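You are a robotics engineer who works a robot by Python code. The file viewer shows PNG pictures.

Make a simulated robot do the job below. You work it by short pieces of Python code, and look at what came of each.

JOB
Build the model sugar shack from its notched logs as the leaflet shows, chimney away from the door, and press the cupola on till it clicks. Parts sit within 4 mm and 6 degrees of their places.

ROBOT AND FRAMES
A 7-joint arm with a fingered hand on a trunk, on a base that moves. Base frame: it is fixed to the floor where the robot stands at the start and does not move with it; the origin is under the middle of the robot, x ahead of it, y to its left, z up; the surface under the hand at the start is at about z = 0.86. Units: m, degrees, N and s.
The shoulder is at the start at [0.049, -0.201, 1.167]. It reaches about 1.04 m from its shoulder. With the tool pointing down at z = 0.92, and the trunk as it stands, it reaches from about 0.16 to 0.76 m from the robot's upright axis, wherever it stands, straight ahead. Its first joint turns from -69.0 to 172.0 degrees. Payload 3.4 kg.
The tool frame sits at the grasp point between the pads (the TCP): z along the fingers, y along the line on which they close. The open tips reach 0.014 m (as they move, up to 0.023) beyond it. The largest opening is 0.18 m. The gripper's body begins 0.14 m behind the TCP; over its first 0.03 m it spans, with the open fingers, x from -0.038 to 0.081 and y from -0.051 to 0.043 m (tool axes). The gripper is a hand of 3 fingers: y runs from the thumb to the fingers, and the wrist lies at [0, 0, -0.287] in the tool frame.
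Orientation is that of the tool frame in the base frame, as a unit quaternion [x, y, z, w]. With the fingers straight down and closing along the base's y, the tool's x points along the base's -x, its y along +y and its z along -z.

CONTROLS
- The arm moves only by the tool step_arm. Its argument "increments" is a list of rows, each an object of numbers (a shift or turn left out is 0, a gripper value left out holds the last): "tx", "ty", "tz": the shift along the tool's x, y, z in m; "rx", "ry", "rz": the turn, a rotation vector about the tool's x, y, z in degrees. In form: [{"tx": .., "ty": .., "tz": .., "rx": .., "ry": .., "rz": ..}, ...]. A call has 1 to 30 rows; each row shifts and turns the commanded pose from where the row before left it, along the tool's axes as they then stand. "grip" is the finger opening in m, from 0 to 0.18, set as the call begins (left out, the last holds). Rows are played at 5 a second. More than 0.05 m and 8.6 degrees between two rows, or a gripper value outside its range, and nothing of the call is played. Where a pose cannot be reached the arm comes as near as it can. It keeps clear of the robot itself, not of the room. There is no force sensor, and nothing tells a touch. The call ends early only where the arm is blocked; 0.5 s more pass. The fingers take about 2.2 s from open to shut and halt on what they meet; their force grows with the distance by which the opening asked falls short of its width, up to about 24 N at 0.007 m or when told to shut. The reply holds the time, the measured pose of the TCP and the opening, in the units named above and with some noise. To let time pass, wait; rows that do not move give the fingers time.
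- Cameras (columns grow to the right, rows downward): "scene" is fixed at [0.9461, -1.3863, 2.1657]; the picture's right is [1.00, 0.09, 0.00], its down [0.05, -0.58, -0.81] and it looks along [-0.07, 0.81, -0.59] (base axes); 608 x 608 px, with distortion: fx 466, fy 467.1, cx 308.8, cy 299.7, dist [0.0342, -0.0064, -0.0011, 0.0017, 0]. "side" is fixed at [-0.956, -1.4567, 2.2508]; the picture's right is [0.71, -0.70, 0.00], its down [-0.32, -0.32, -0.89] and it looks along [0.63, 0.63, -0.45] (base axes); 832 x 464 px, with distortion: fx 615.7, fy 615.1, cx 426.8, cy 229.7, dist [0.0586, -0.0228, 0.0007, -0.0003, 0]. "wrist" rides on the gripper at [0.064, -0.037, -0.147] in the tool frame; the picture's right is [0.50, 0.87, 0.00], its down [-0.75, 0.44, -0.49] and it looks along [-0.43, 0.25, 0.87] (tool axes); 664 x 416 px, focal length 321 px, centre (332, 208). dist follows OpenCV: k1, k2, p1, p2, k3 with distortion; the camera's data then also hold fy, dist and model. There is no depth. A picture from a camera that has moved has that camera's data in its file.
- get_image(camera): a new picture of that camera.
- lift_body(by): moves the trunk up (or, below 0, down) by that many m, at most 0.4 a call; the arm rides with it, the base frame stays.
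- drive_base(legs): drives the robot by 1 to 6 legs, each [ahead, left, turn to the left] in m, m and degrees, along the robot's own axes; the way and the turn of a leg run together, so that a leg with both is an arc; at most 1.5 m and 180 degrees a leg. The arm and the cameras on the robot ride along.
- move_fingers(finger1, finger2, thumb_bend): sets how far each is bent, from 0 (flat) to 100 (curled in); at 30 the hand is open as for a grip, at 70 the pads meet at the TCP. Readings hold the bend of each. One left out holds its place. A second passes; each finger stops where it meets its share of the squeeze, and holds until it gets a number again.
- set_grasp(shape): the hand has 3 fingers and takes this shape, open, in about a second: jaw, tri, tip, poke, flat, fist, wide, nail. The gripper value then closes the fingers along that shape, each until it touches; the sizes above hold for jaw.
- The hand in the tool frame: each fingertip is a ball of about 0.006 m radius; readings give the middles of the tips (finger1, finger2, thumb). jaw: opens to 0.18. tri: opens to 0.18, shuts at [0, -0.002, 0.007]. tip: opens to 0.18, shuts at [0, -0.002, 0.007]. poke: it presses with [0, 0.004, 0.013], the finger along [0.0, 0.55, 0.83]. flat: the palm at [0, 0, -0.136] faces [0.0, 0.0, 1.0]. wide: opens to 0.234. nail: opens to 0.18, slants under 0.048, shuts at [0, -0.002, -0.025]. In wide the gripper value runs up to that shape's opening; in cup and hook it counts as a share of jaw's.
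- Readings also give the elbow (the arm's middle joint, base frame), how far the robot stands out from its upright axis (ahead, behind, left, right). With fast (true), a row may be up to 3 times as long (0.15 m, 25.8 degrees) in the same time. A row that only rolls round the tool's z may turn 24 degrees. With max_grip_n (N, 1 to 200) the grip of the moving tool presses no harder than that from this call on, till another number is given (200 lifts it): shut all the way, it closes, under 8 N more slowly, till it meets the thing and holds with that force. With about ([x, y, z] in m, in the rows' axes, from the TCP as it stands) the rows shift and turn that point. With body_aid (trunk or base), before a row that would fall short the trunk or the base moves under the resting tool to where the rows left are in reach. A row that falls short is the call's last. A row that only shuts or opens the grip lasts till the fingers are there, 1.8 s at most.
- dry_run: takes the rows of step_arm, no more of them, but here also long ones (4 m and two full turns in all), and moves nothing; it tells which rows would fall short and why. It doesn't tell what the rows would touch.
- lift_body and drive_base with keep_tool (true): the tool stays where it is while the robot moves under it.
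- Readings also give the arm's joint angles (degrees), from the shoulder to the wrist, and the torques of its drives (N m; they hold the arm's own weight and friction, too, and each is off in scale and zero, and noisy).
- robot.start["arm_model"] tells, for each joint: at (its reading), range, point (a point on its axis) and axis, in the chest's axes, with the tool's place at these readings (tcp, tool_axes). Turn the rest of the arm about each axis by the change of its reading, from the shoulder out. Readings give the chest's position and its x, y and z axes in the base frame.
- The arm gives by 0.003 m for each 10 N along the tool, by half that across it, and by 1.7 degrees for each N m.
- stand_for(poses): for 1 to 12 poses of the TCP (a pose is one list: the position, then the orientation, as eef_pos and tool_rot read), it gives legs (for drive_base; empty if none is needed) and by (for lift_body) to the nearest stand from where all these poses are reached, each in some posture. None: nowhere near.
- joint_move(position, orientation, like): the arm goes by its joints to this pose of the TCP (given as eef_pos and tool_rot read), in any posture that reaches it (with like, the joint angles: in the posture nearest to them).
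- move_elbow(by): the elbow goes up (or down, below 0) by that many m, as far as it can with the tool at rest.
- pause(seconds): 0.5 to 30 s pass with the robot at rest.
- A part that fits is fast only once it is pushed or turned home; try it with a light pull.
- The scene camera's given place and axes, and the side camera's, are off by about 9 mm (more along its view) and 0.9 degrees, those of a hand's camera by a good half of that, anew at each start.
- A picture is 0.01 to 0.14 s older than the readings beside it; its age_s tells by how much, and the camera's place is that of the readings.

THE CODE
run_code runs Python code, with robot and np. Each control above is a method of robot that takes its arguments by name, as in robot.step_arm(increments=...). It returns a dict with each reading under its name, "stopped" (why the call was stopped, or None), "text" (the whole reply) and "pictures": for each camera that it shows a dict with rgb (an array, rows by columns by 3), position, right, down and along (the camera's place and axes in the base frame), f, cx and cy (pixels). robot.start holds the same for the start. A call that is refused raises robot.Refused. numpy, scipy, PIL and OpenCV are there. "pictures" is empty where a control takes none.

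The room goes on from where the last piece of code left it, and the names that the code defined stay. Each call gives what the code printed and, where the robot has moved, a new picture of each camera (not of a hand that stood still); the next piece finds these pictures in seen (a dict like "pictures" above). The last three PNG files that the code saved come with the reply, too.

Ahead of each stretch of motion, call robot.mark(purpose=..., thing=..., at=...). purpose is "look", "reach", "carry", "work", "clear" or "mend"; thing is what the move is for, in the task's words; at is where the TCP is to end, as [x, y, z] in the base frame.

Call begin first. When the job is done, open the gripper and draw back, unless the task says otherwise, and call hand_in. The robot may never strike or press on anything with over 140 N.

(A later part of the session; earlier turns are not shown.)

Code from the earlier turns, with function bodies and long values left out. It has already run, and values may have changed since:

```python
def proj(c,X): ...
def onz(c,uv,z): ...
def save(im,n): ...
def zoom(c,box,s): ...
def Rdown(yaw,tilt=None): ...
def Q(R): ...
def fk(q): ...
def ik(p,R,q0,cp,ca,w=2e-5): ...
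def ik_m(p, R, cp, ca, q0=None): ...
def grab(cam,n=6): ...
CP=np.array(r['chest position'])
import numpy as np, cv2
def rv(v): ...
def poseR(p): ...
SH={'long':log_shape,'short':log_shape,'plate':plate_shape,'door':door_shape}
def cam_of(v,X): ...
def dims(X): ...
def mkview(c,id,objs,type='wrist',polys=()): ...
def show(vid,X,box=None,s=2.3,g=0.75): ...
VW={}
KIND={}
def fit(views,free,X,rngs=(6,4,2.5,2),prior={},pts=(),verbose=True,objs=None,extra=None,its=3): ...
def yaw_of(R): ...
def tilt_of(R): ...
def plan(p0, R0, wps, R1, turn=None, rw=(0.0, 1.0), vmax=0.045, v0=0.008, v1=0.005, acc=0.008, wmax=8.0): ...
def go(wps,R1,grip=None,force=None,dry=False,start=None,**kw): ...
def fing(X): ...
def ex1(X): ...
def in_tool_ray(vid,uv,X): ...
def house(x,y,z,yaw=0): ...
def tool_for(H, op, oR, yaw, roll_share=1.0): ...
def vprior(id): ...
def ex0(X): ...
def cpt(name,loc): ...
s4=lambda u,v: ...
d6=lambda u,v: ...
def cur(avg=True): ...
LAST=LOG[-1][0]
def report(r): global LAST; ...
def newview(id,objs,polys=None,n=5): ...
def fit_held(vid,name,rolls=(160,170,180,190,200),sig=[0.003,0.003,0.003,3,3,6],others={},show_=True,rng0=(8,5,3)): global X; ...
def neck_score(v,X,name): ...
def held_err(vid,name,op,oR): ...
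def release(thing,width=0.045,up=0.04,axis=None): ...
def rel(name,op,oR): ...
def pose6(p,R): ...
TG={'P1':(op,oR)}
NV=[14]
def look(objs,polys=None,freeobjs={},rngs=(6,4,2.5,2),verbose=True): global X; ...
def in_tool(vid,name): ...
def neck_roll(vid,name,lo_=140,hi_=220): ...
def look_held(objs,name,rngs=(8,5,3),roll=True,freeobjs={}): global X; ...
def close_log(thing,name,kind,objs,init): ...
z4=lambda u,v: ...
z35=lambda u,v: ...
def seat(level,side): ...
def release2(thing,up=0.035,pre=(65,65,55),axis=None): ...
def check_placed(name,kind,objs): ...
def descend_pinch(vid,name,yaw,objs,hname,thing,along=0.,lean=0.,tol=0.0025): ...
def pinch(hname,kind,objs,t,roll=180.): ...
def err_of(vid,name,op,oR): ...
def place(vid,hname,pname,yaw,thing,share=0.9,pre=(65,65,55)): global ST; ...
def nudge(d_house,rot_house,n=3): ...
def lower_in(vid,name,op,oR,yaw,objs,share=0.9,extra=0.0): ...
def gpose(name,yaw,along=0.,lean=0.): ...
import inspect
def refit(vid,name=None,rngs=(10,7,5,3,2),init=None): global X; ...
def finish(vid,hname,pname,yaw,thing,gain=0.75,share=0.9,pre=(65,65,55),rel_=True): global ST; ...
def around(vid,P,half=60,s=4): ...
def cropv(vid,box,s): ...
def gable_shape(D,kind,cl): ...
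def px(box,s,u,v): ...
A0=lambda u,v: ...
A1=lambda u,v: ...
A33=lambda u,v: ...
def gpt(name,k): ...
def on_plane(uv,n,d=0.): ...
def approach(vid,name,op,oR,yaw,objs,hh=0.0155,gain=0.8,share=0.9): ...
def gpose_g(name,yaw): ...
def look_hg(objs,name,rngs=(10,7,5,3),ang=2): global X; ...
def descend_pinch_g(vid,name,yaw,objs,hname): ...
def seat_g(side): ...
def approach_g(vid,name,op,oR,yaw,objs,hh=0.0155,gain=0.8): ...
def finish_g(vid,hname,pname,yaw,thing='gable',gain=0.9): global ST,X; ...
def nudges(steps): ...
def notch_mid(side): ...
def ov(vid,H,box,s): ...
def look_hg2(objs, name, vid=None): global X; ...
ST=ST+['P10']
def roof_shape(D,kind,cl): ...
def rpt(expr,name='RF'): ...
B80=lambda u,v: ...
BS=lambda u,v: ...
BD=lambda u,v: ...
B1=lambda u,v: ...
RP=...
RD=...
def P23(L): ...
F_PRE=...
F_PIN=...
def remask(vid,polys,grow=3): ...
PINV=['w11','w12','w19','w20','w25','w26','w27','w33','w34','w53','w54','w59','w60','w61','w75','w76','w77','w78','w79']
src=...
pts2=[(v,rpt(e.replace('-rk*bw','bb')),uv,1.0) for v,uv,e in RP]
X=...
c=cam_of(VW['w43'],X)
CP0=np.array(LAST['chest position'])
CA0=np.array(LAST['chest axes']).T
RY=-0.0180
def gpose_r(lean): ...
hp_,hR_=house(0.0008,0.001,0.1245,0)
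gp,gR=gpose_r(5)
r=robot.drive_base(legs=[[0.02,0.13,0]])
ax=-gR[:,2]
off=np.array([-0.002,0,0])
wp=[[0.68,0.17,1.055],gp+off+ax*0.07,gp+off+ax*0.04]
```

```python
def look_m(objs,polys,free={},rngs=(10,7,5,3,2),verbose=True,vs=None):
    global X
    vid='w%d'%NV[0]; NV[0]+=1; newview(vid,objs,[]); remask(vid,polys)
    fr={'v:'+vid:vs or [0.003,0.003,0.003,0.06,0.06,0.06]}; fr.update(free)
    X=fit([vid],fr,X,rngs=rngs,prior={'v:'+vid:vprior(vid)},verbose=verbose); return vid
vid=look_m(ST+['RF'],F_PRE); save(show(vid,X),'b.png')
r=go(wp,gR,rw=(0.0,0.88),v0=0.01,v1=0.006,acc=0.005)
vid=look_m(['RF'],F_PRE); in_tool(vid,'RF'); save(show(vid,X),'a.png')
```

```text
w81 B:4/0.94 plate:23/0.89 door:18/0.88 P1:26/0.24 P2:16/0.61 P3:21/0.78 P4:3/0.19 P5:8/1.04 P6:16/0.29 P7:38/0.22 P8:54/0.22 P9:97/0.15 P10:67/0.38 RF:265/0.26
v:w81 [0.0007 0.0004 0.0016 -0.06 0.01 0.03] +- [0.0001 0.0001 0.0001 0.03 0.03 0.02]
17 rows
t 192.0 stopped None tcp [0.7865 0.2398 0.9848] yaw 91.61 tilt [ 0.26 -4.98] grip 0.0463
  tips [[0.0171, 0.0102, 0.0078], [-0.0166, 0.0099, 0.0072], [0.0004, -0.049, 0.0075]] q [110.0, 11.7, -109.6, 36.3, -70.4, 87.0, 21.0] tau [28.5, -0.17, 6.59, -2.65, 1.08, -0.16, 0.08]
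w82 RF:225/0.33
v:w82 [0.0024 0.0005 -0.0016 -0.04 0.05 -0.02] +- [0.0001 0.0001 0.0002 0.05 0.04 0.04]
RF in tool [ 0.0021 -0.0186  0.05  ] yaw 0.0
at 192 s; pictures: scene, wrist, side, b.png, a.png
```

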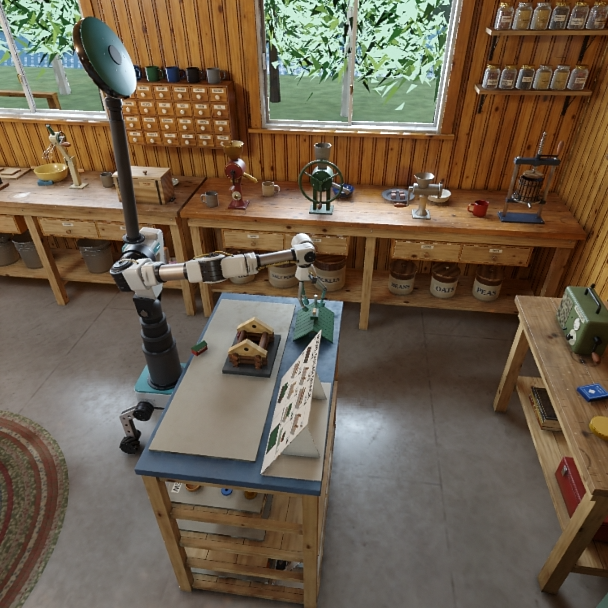

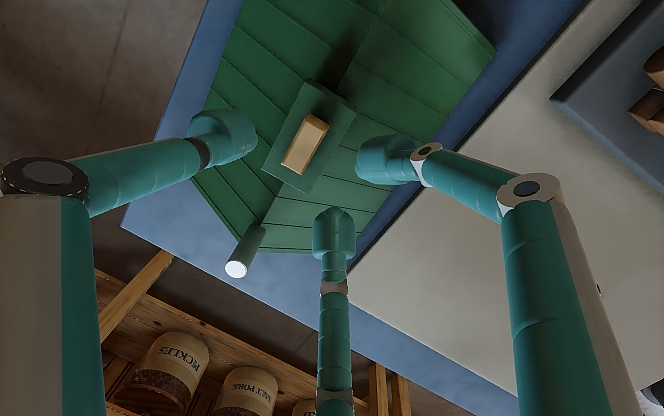

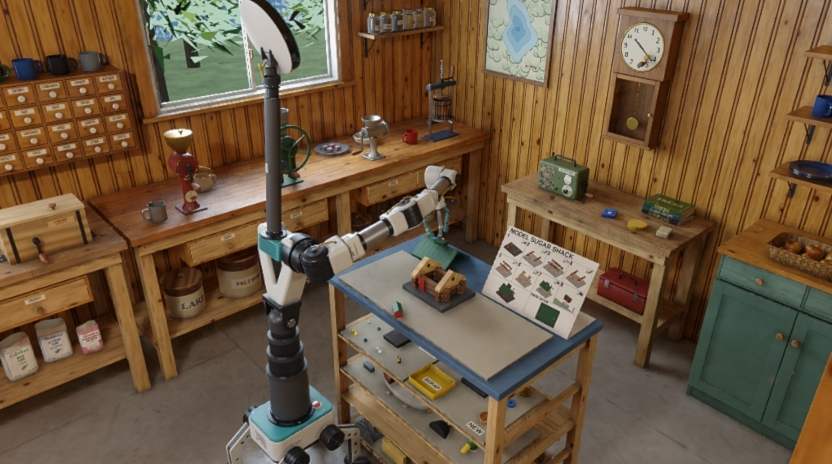

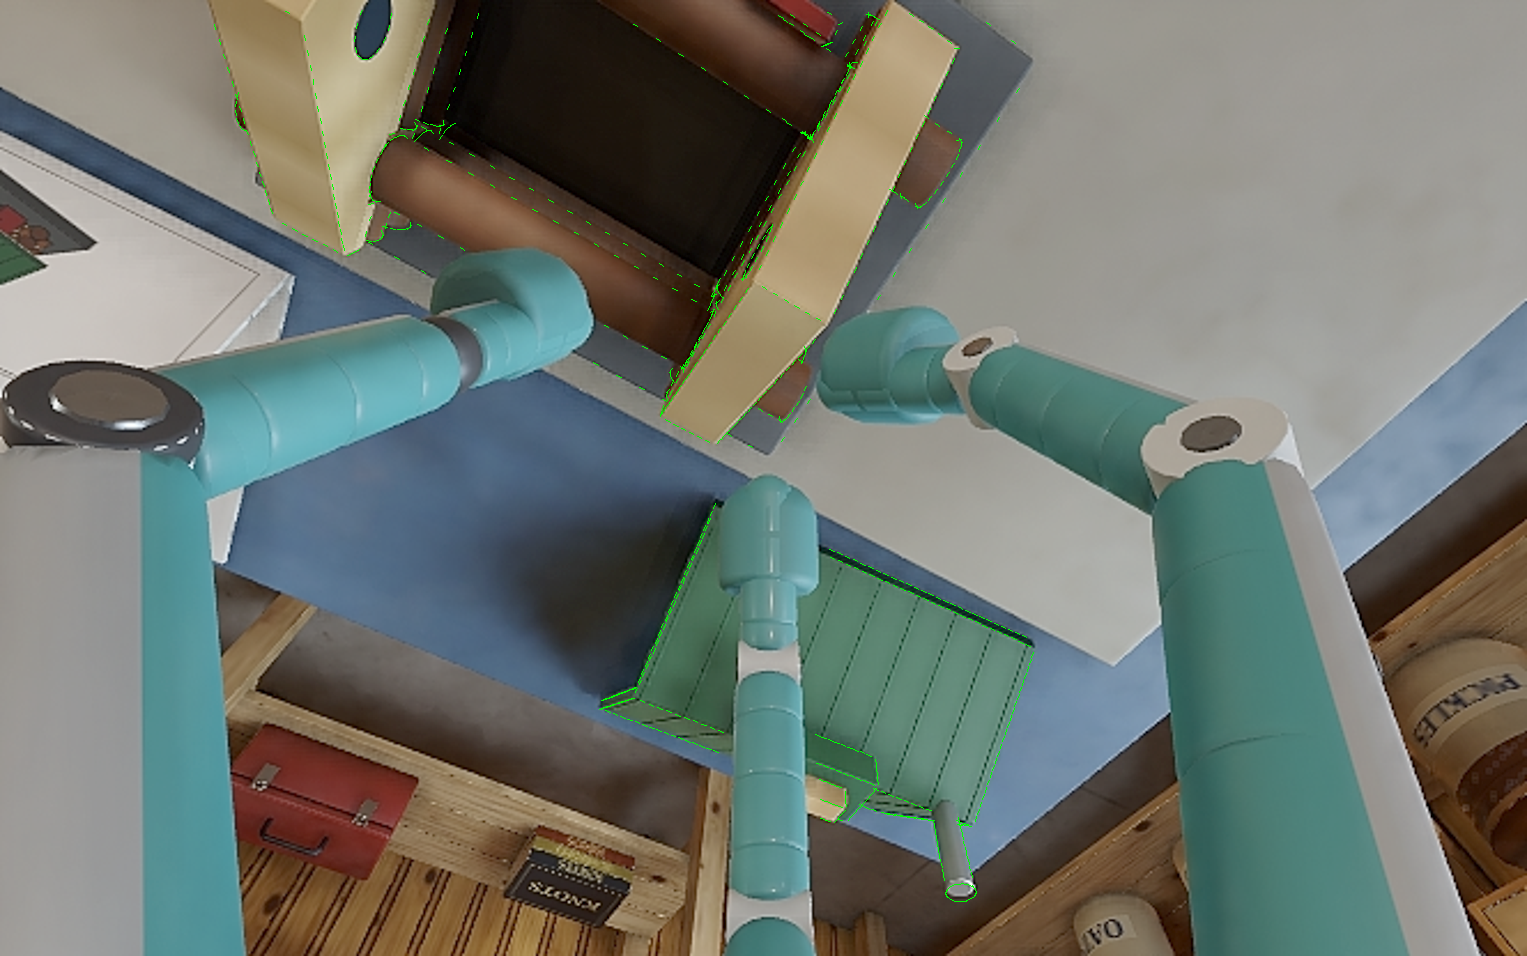

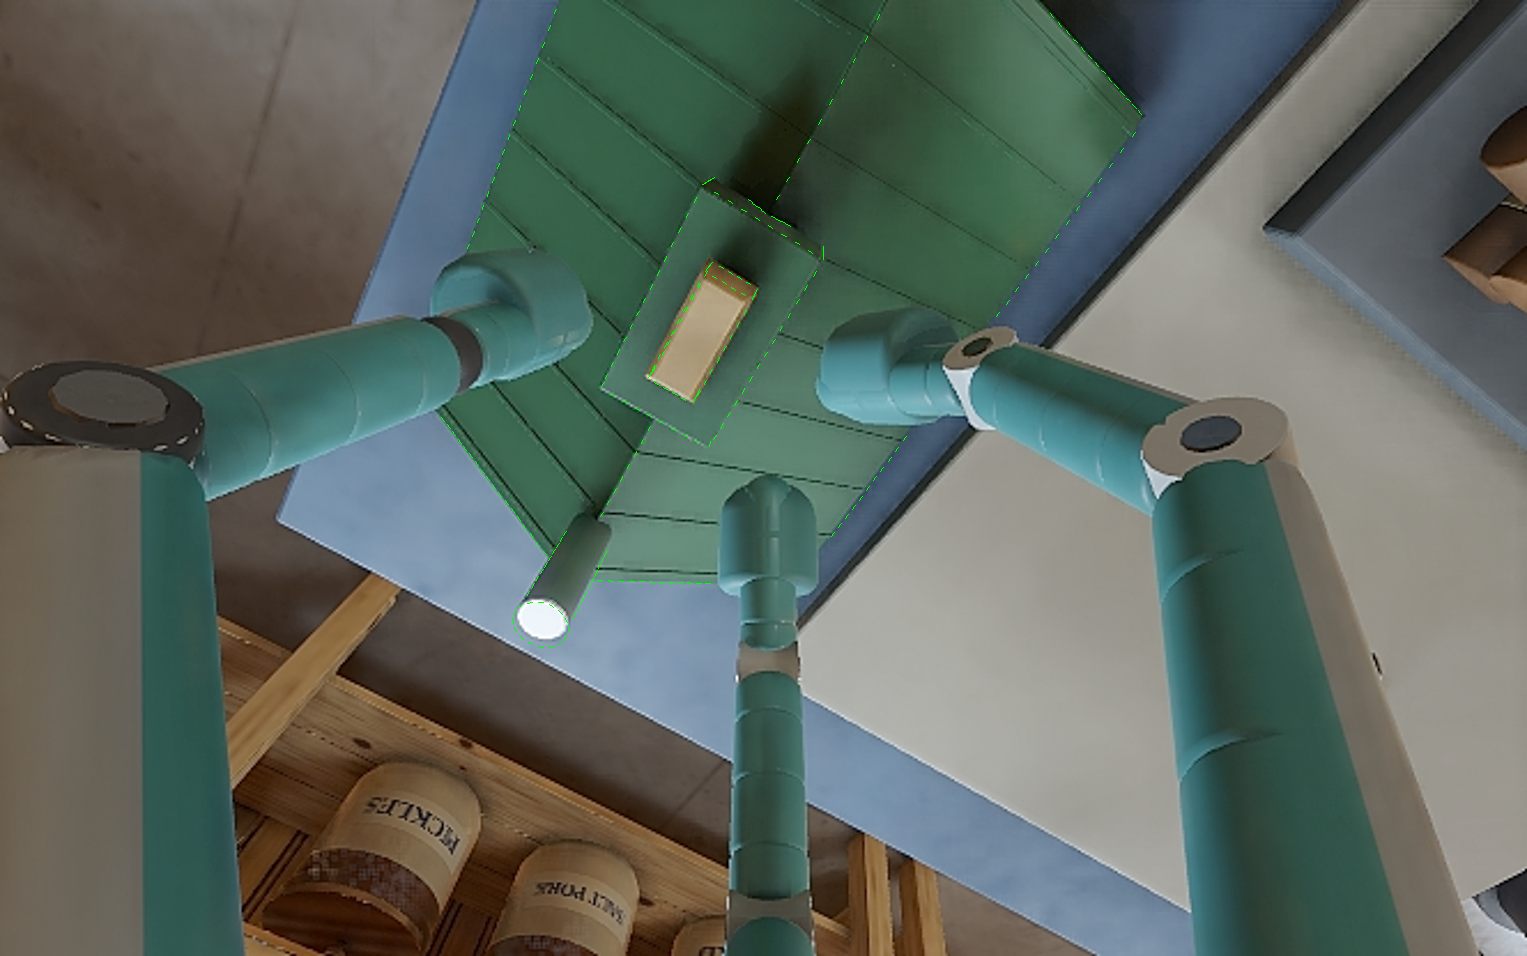

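```python
X['d:cc']=np.array([0.007]); X['d:ch']=np.array([0.042])
X=fit(['w80','w81','w82','s2','w75','w79','w61','w11'],dict({k:0.001 for k in RD},**{'d:rk':0.003,'d:rt':0.001,'d:bb':0.001,'d:cr':0.001,'d:cc':0.001,'d:ch':0.003,'RF':[0.002,0.002,0.001,0.5,0,0],'v:w82':[0.003,0.003,0.003,0.06,0.06,0.06]}),X,rngs=(3,2,1.5),objs=['RF'],verbose=False)
print({k:round(float(v),4) for k,v in dims(X).items() if k[0] in 'rbc' or k[:2]=='pg'},X['RF']); in_tool('w82','RF')
sc=grab('scene',24); sd=grab('side',24)
mkview(sc,'s3',ST,type='scene'); remask('s3',[],0); mkview(sd,'d3',ST,type='side'); remask('d3',[],0)
def boost(im,g=0.45): return (255*(im/255.)**g).astype(np.uint8)
im=boost(zoom(sc,(298,320,330,345),24)).copy(); c=cam_of(VW['s3'],X); Rr=poseR(X['RF'])
for x_ in (-0.1047,-0.083,-0.058):
    for z_ in (-0.0075,-0.02,-0.03,-0.04):
        u=(proj(c,np.array([X['RF'][:3]+Rr@[x_,0,z_]]))[0]-[298,320]+0.5)*24; cv2.circle(im,tuple(np.round(u).astype(int)),3,{-0.1047:(255,0,0),-0.083:(255,255,0),-0.058:(0,255,255)}[x_],-1)
save(np.hstack([im,boost(zoom(sd,(435,245,467,270),24))]),'a.png')
save(np.hstack([show('s3',X,(215,310,290,385),10),show('d3',X,(400,245,480,320),10)]),'b.png')
```

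```text
{'rl': 0.1053, 'rw': 0.0864, 'rk': 0.7384, 'rt': 0.0058, 'bl': 0.0299, 'bw': 0.0167, 'bh': 0.0134, 'pgl': 0.0157, 'pgw': 0.0069, 'pgh': 0.0113, 'cx': 0.0857, 'cr': 0.0069, 'ch': 0.0428, 'cc': 0.0068, 'bb': -0.005} [ 0.81169787  0.24049613  0.93520803 91.55366336  0.          0.        ]
RF in tool [ 0.0018 -0.0186  0.0509] yaw 0.0
at 192 s; pictures: a.png, b.png
```

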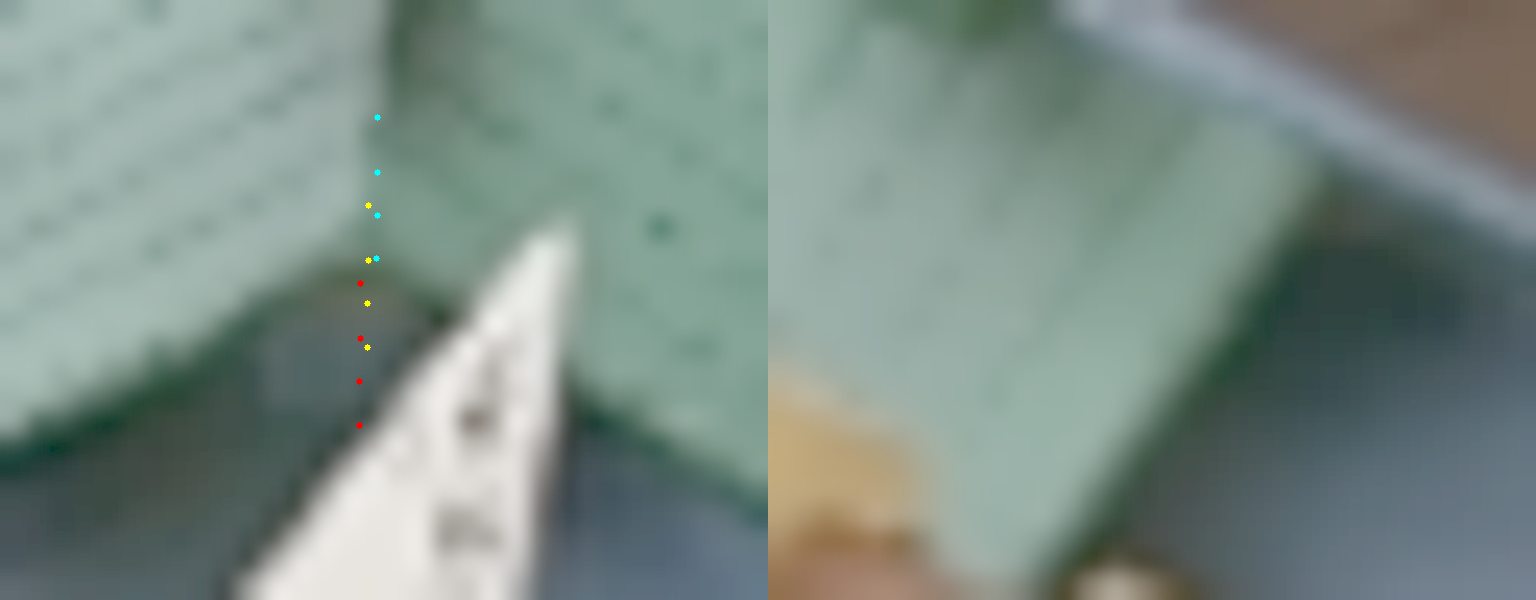

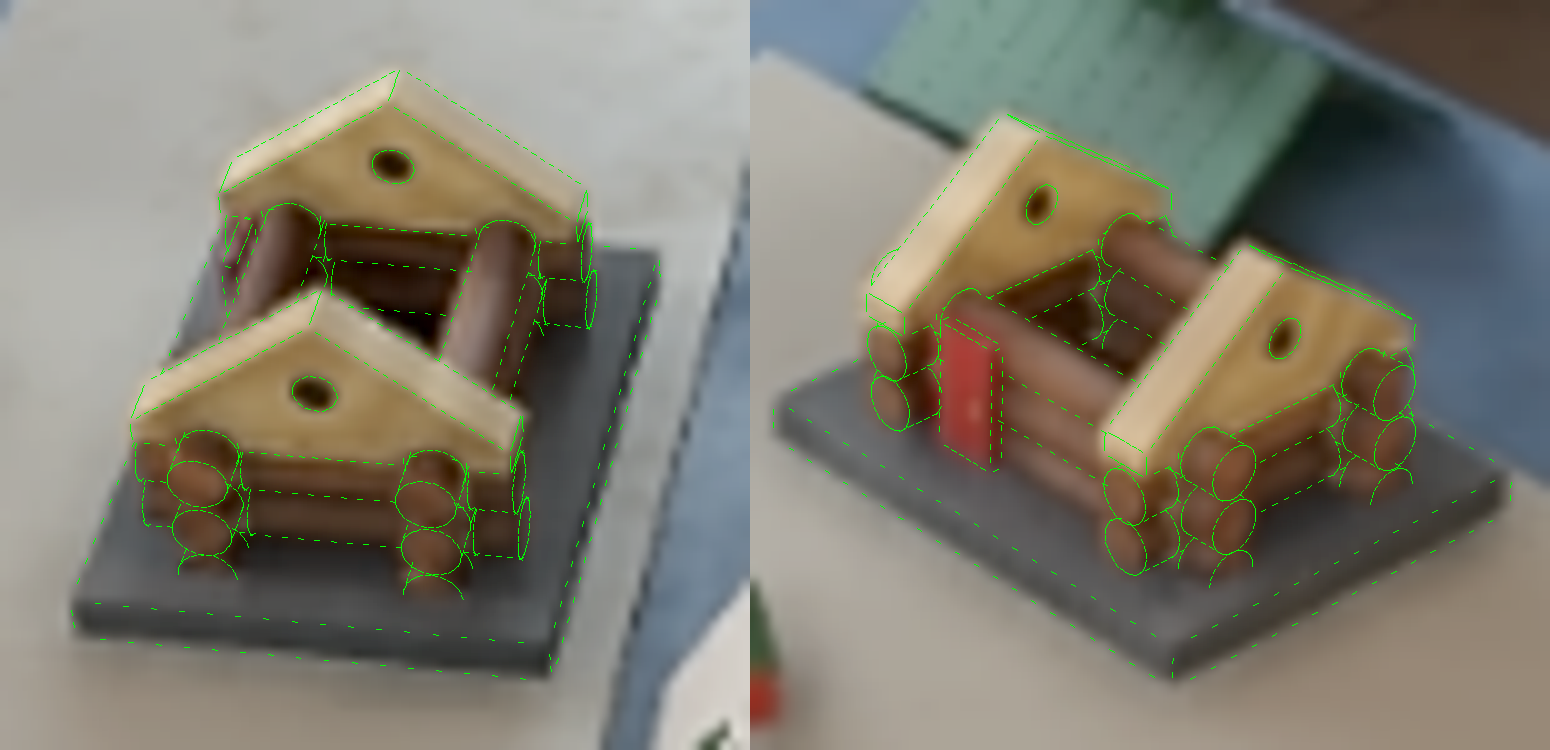

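```python
RY=-0.0178
cp,cRr=cam_of(VW['w82'],X)['tool']; gp,gR=gpose_r(5); gp=gp+gR@[0.001,0,0]*-1; ax=-gR[:,2]; h=(cp-gp)@ax; print(gp-cp,h)
robot.mark(purpose='reach',thing='roof',at=gp.tolist())
r=go([gp+ax*h*0.7,gp+ax*h*0.3,gp],gR,force=16,start=(cp,cRr),rw=(0,0.4),vmax=0.01,v0=0.005,v1=0.003,acc=0.002)
vid=look_m(['RF'],F_PRE); t=in_tool(vid,'RF'); c=cam_of(VW[vid],X); tp_,tR_=c['tool']
print('tips in roof frame',np.round((np.array(LAST['fingertips'])@tR_.T+tp_-X['RF'][:3])@poseR(X['RF']),4))
save(show(vid,X),'a.png')
```

```text
[ 0.0046284  -0.00064874 -0.04065088] 0.04089790449082289
6 rows
t 193.8 stopped None tcp [0.7906 0.2403 0.944 ] yaw 91.67 tilt [ 0.17 -4.95] grip 0.0463
  tips [[0.0171, 0.0102, 0.0078], [-0.0166, 0.0099, 0.0072], [0.0004, -0.049, 0.0075]] q [106.9, 11.8, -109.9, 36.7, -71.4, 83.9, 21.2] tau [29.26, 0.15, 6.71, -2.19, 0.96, -0.27, 0.14]
w83 RF:253/0.15
v:w83 [0.0017 0.0017 -0.0014 -0.00 0.01 -0.04] +- [0.0000 0.0001 0.0001 0.04 0.03 0.03]
RF in tool [ 0.0023 -0.0179  0.0096] yaw 0.1
tips in roof frame [[-0.0149  0.0281 -0.0007]
 [ 0.0188  0.0279 -0.    ]
 [ 0.0019 -0.0308  0.0048]]
at 194 s; pictures: scene, wrist, side, a.png
```

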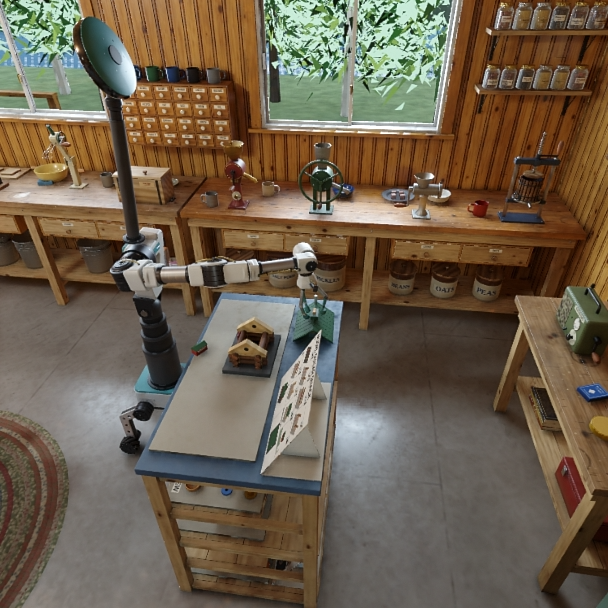

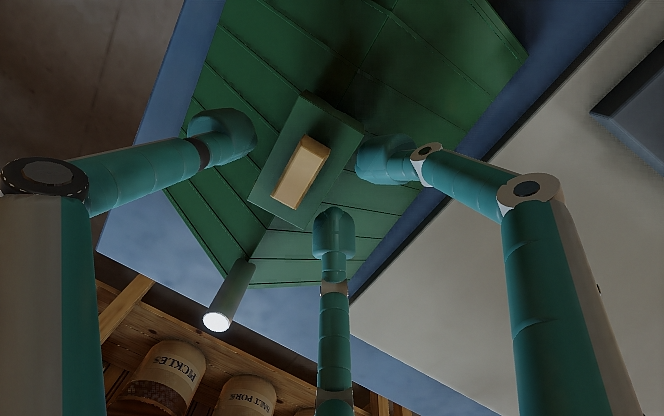

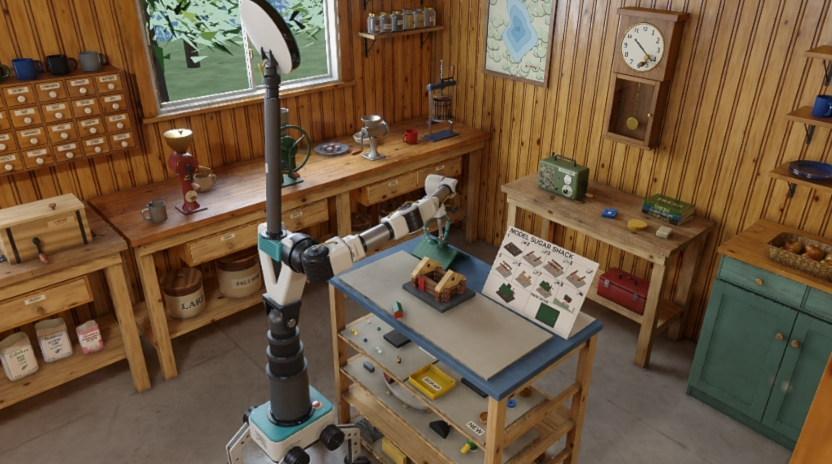

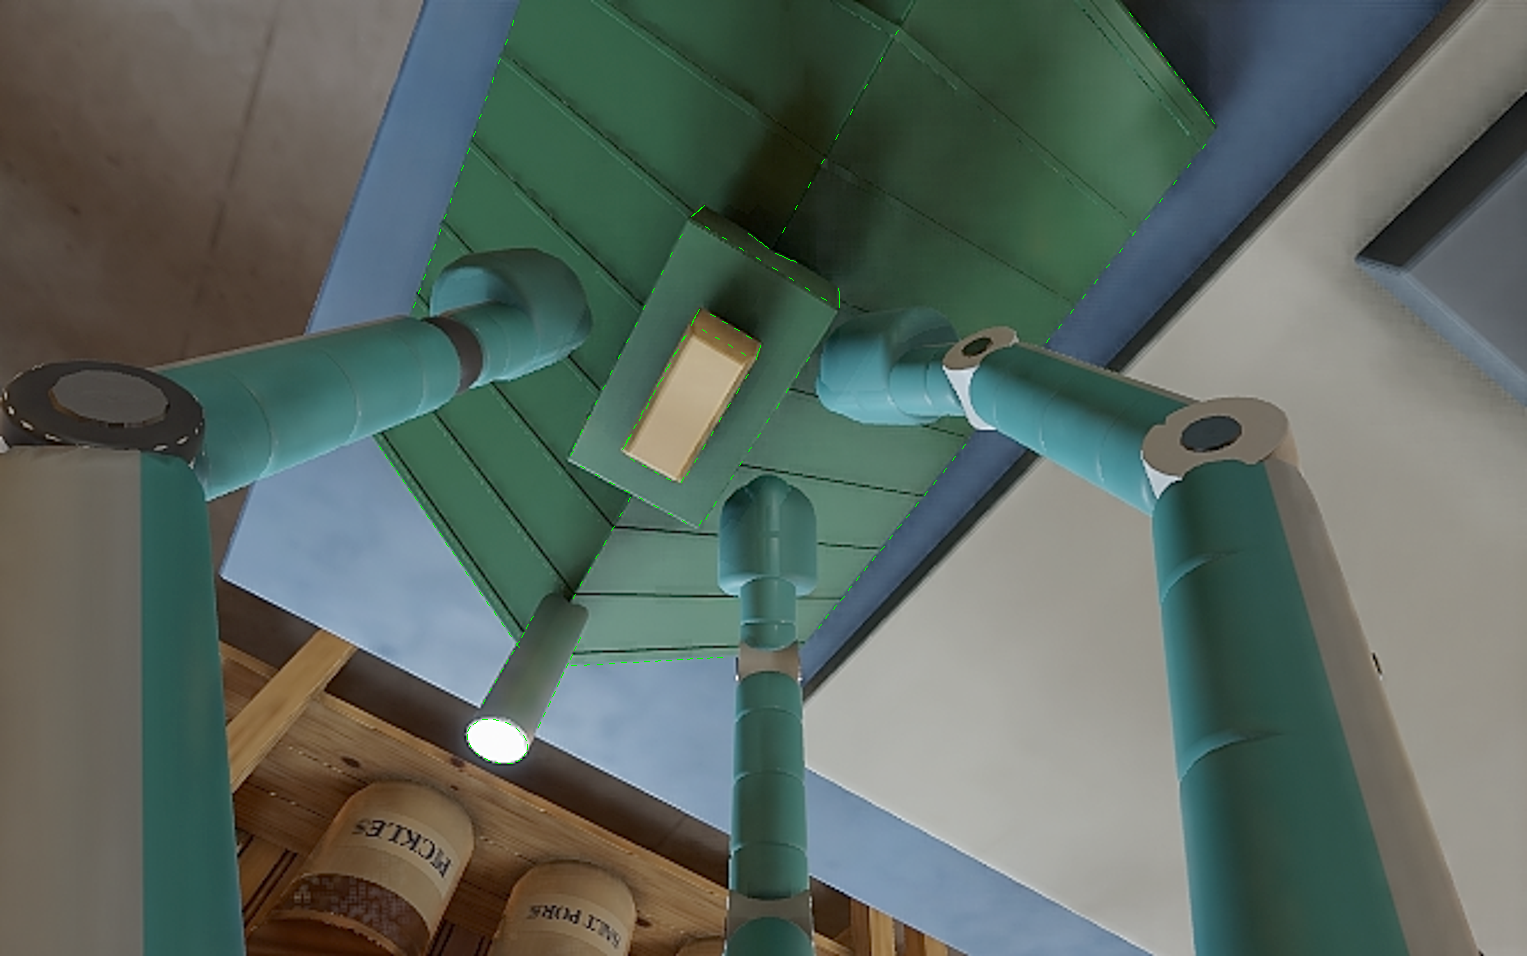

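```python
r=robot.move_fingers(finger1=71,finger2=71,thumb_bend=59); report(r); print(r['bend'])
def held_from(name,vid,hname):
    tp_,tR_=cam_of(VW[vid],X)['tool']; X[hname]=pose6(tR_.T@(X[name][:3]-tp_),tR_.T@poseR(X[name])); KIND[hname]=KIND[name]; print(X[hname])
held_from('RF',vid,'HR')
F_BLK=P23([[(470,315),(490,280),(570,265),(615,290),(633,330),(622,370),(585,392),(515,410),(255,503),(268,956),(0,956),(40,450),(55,395),(95,368),(185,365),(220,378),(465,335)]])+F_PIN[1:]
vid=look_m(['HR','plate'],F_BLK,free={'HR':[0.002,0.002,0.002,2,2,2]},rngs=(6,4,3,2)); save(show(vid,X),'a.png')
```

```text
t 195.0 stopped None tcp [0.7905 0.2404 0.9438] yaw 91.66 tilt [ 0.17 -4.97] grip 0.0271
  tips [[0.005, 0.0026, 0.0058], [-0.0044, 0.0031, 0.0059], [-0.0001, -0.0381, 0.008]] q [106.9, 11.9, -109.9, 36.8, -71.4, 83.8, 21.3] tau [28.63, 0.65, 6.95, -2.4, 1.04, -0.36, 0.08]
[70.0, 70.0, 56.0]
[ 2.25933158e-03 -1.79202223e-02  9.58397446e-03 -1.79920353e+02
 -2.84279557e-02 -1.75057891e+02]
w84 HR:240/0.14 plate:15/0.10
v:w84 [0.0005 0.0013 -0.0014 0.00 -0.00 0.00] +- [0.0016 0.0005 0.0024 0.06 0.06 0.06]
HR [0.0020 -0.0169 0.0097 -180.08 0.01 -175.01] +- [0.0001 0.0000 0.0001 0.04 0.06 0.04]
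at 195 s; pictures: scene, wrist, side, a.png
```

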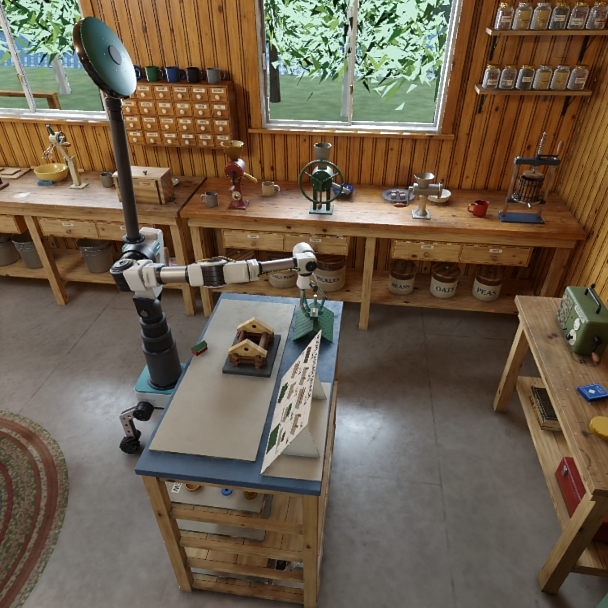

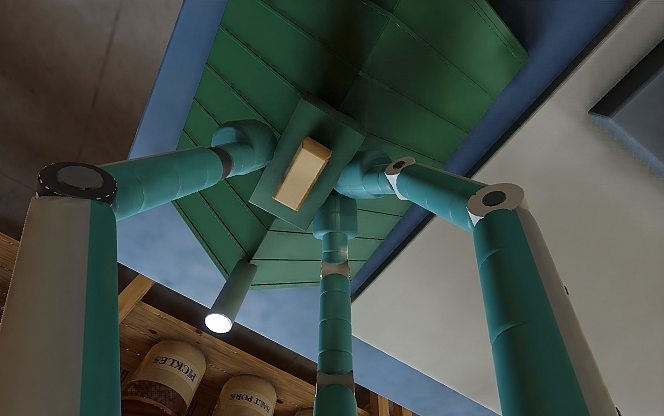

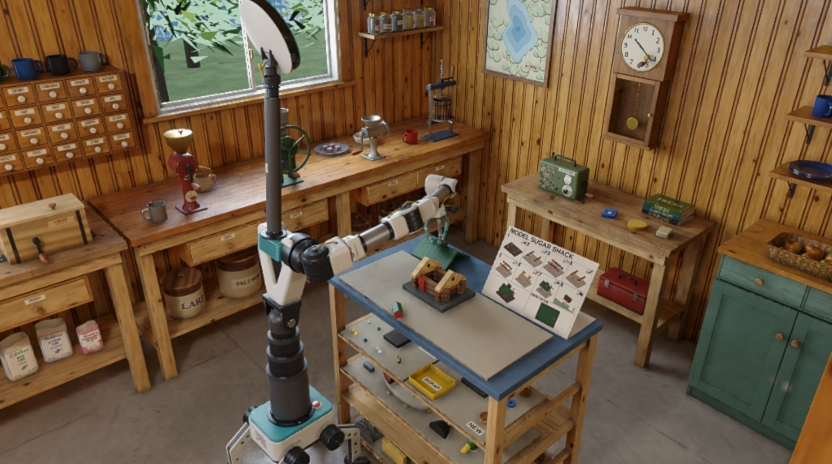

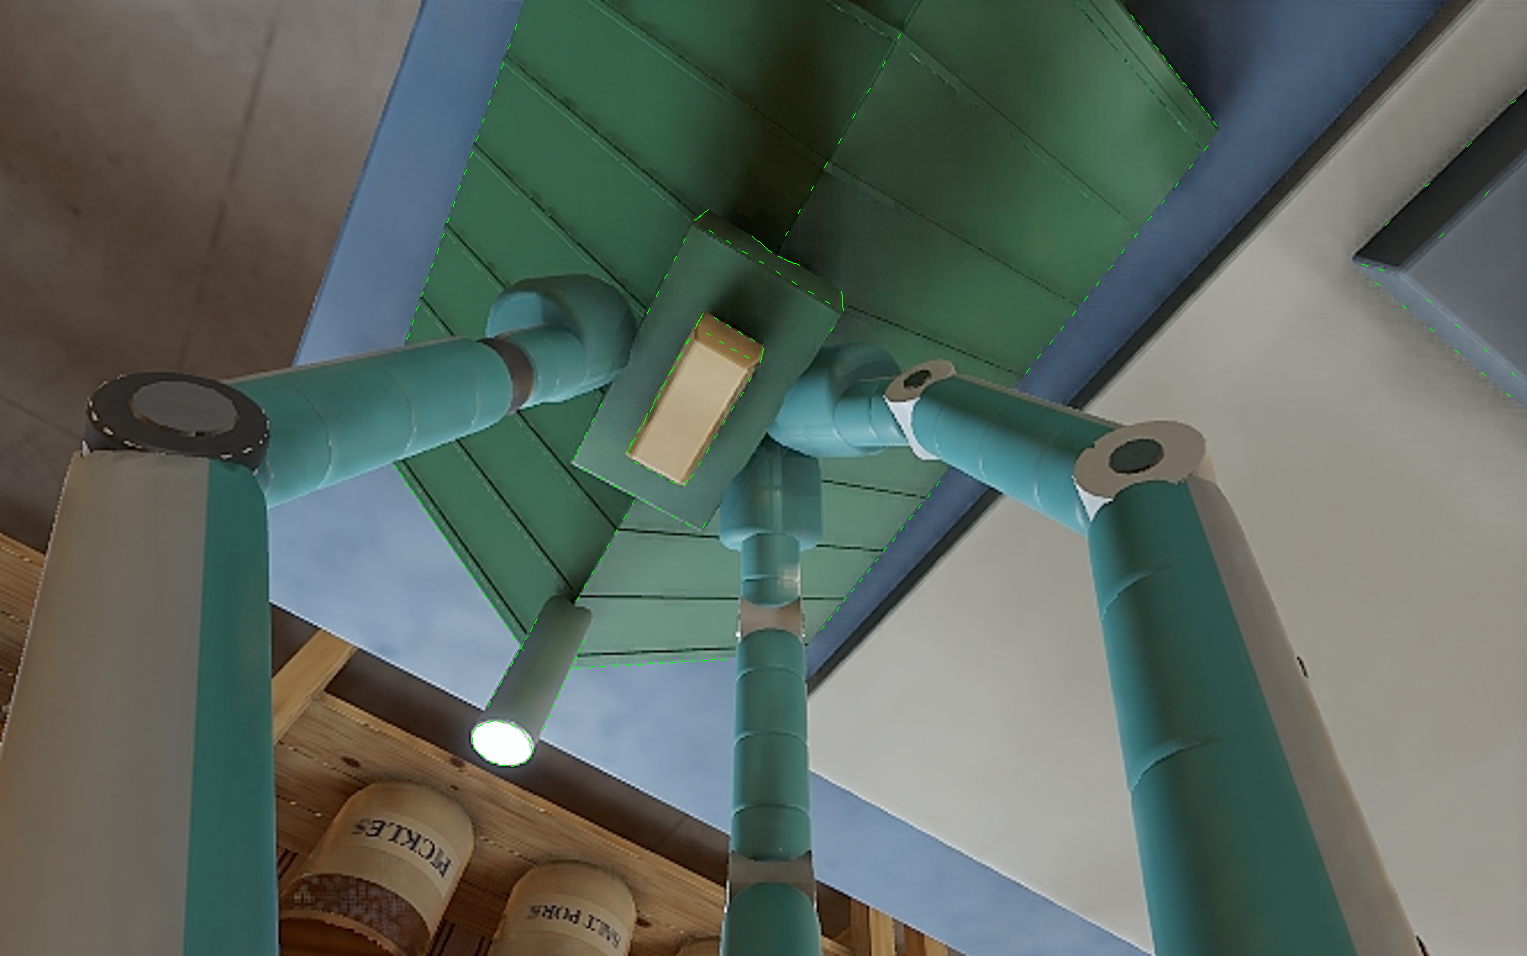

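```python
mid=(X['P9'][:3]+X['P10'][:3])/2; dd=X['P9'][:3]-X['P10'][:3]; ryaw=np.degrees(np.arctan2(dd[1],dd[0])); D=dims(X)
TG['PR']=(mid+[0,0,D['gh']+D['rt']*np.hypot(1,D['rk'])],rv([0,0,ryaw+180])); op,oR=TG['PR']; print(op,ryaw,poseR(X['plate']).T@(op-X['plate'][:3]))
def tool_exact(H,op,oR):
    R=oR@poseR(H).T; return op-R@H[:3],R
tp,tR=tool_exact(X['HR'],op,oR); print(tp,yaw_of(tR),tilt_of(tR))
robot.mark(purpose='carry',thing='roof',at=tp.tolist())
p,R=cur()
r=go([p+[-0.003,0,0.032]],R,v0=0.003,v1=0.008,acc=0.002)
vid=look_m(['HR','plate'],F_BLK,free={'HR':[0.002,0.002,0.002,2,2,2]},rngs=(10,6,4,3,2)); save(show(vid,X),'a.png')
```

```text
[0.57635472 0.0223778  1.02033811] 88.95483259571756 [0.00085416 0.00098742 0.1243387 ]
[0.59399014 0.02007113 1.02850822] -91.12882088148784 [0.1  4.99]
5 rows
t 196.5 stopped None tcp [0.7876 0.2379 0.9764] yaw 91.72 tilt [ 0.19 -5.01] grip 0.0271
  tips [[0.005, 0.0026, 0.0058], [-0.0044, 0.0031, 0.0059], [-0.0001, -0.0381, 0.008]] q [109.3, 12.1, -109.2, 36.6, -71.0, 86.5, 21.0] tau [29.06, -0.53, 7.16, -2.84, 1.19, -0.17, 0.05]
w85 HR:231/0.21 plate:29/0.25
v:w85 [0.0011 0.0029 -0.0005 0.00 -0.00 0.00] +- [0.0014 0.0005 0.0026 0.06 0.06 0.06]
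HR [0.0020 -0.0178 0.0097 -180.30 0.13 -174.53] +- [0.0001 0.0000 0.0001 0.05 0.06 0.04]
at 196 s; pictures: scene, wrist, side, a.png
```

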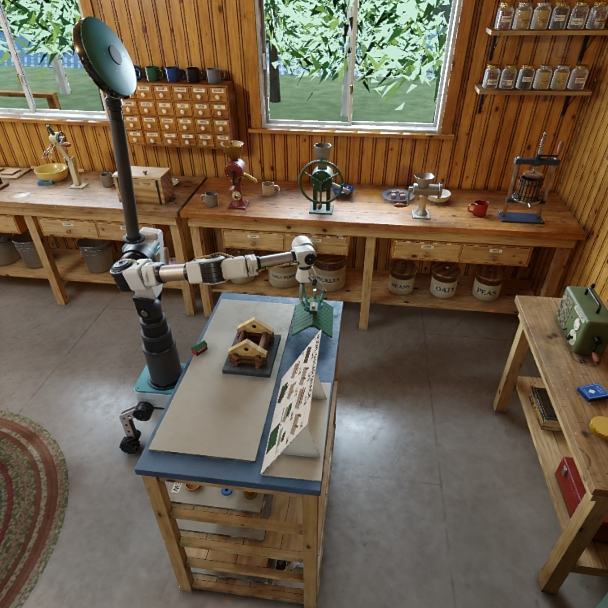

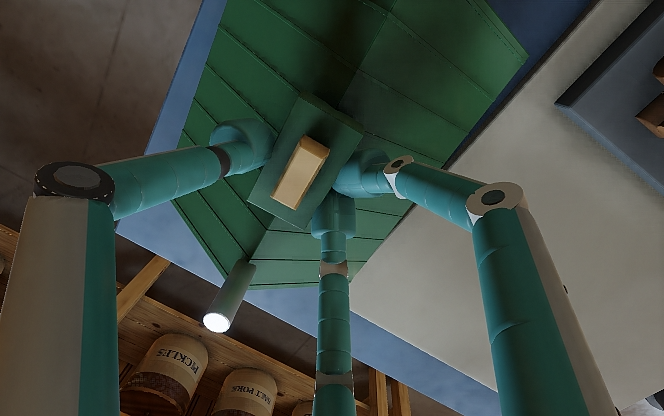

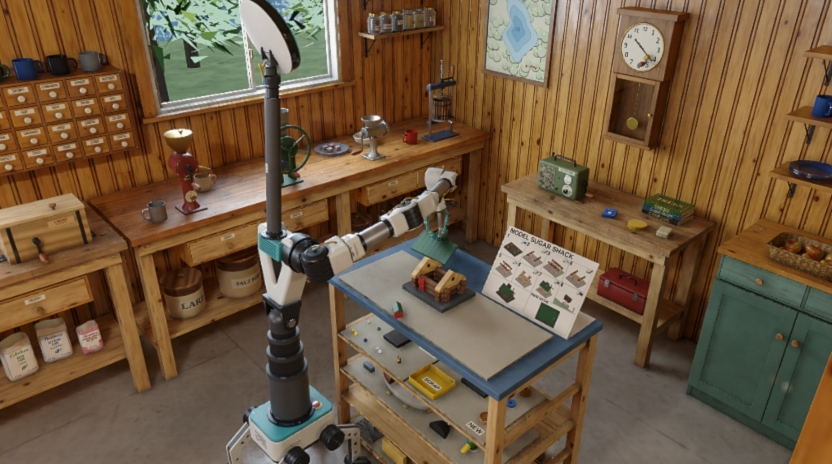

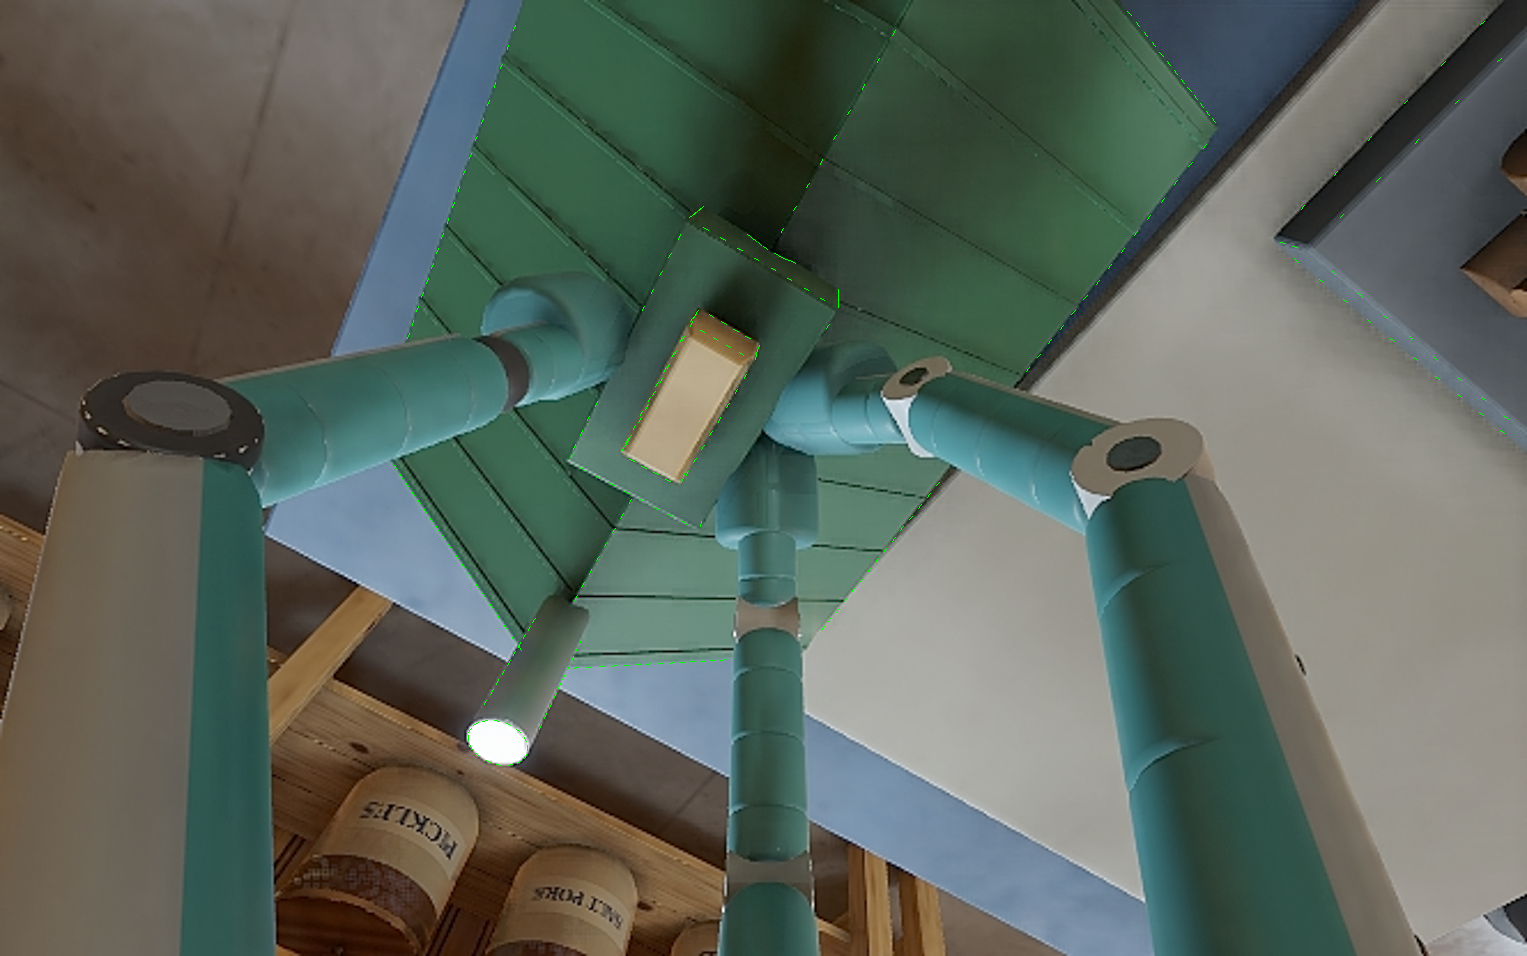

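```python
tp,tR=tool_exact(X['HR'],op,oR); p,R=cur(); off=np.array([-0.001,-0.001,0])
wp=[p+[-0.015,0,0.04],[0.70,0.235,1.10],[0.625,0.12,1.135],tp+off+[0,0.0,0.10],tp+off+[0,0,0.05]]
kw=dict(turn=177,rw=(0.02,0.82),v0=0.008,v1=0.006,acc=0.005,wmax=8.4)
rows,ps,Rs=plan(p,R,[np.array(w,float) for w in wp],tR,**kw); print(len(rows))
xs=np.linspace(-0.105,0.105,15); ys=np.linspace(-0.0864,0.0864,13)
U=np.array([(x,y,-0.7384*abs(y)-0.0072) for x in xs for y in ys]); U2=np.array([(x,0,-0.05) for x in xs])
Rh=poseR(X['plate'])
def clear_house(Pw):
    q=(Pw-X['plate'][:3])@Rh; top=0.1172-0.737*np.abs(q[:,1]); ins=(np.abs(q[:,0])<0.105)&(np.abs(q[:,1])<0.085)
    return (q[ins,2]-top[ins]).min() if ins.any() else 9
for a,b in zip(ps,Rs):
    Pw=(U@poseR(X['HR']).T+X['HR'][:3])@b.T+a; Pw2=(U2@poseR(X['HR']).T+X['HR'][:3])@b.T+a
    lf=Pw[(Pw[:,1]<-0.06)]; 
    print(np.round(a,3),round(yaw_of(b)),'house %.3f %.3f'%(clear_house(Pw),clear_house(Pw2)),'xmax near leaflet',np.round(lf[:,0].max(),3) if len(lf) else None,'xmin %.3f'%Pw[:,0].min())
go(wp,tR,dry=True,**kw)
```

```text
28
[0.788 0.238 0.976] 92 house 9.000 9.000 xmax near leaflet None xmin 0.716
[0.784 0.238 0.986] 92 house 9.000 9.000 xmax near leaflet None xmin 0.711
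[0.778 0.238 1.   ] 97 house 9.000 9.000 xmax near leaflet None xmin 0.698
[0.77  0.238 1.015] 103 house 9.000 9.000 xmax near leaflet None xmin 0.680
[0.76  0.237 1.029] 110 house 9.000 9.000 xmax near leaflet None xmin 0.660
[0.75  0.237 1.042] 118 house 9.000 9.000 xmax near leaflet None xmin 0.641
[0.74  0.237 1.054] 126 house 9.000 9.000 xmax near leaflet None xmin 0.624
[0.731 0.236 1.065] 135 house 9.000 9.000 xmax near leaflet None xmin 0.609
[0.721 0.233 1.075] 143 house 9.000 9.000 xmax near leaflet None xmin 0.598
[0.712 0.229 1.083] 151 house 9.000 9.000 xmax near leaflet None xmin 0.589
[0.703 0.224 1.091] 159 house 9.000 9.000 xmax near leaflet None xmin 0.583
[0.695 0.217 1.098] 168 house 9.000 9.000 xmax near leaflet None xmin 0.579
[0.686 0.209 1.104] 176 house 9.000 9.000 xmax near leaflet None xmin 0.579
[0.679 0.2   1.109] -176 house 0.018 9.000 xmax near leaflet None xmin 0.568
[0.671 0.19  1.113] -168 house 0.026 9.000 xmax near leaflet None xmin 0.548
[0.664 0.18  1.117] -160 house 0.035 9.000 xmax near leaflet None xmin 0.531
[0.657 0.17  1.12 ] -151 house 0.044 9.000 xmax near leaflet None xmin 0.517
[0.651 0.158 1.123] -143 house 0.054 0.060 xmax near leaflet None xmin 0.505
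[0.644 0.147 1.125] -135 house 0.065 0.055 xmax near leaflet None xmin 0.497
[0.637 0.134 1.128] -127 house 0.075 0.057 xmax near leaflet None xmin 0.491
[0.63 0.12 1.13] -118 house 0.083 0.059 xmax near leaflet None xmin 0.489
[0.623 0.105 1.131] -110 house 0.083 0.062 xmax near leaflet None xmin 0.489
[0.616 0.088 1.132] -102 house 0.087 0.061 xmax near leaflet None xmin 0.492
[0.609 0.067 1.131] -94 house 0.093 0.065 xmax near leaflet None xmin 0.496
[0.601 0.043 1.127] -91 house 0.095 0.059 xmax near leaflet 0.667 xmin 0.494
[0.596 0.024 1.117] -91 house 0.087 0.045 xmax near leaflet 0.662 xmin 0.489
[0.594 0.019 1.1  ] -91 house 0.069 0.029 xmax near leaflet 0.66 xmin 0.487
[0.594 0.019 1.087] -91 house 0.056 0.016 xmax near leaflet 0.66 xmin 0.487
[0.594 0.019 1.078] -91 house 0.048 0.008 xmax near leaflet 0.66 xmin 0.487
28 rows; DRY: every row is in reach
fingertips at the last pose, as now bent (base frame): [[0.596, 0.026, 1.072], [0.596, 0.016, 1.072], [0.554, 0.022, 1.074]]
at 196 s; pictures: scene, wrist, side
```

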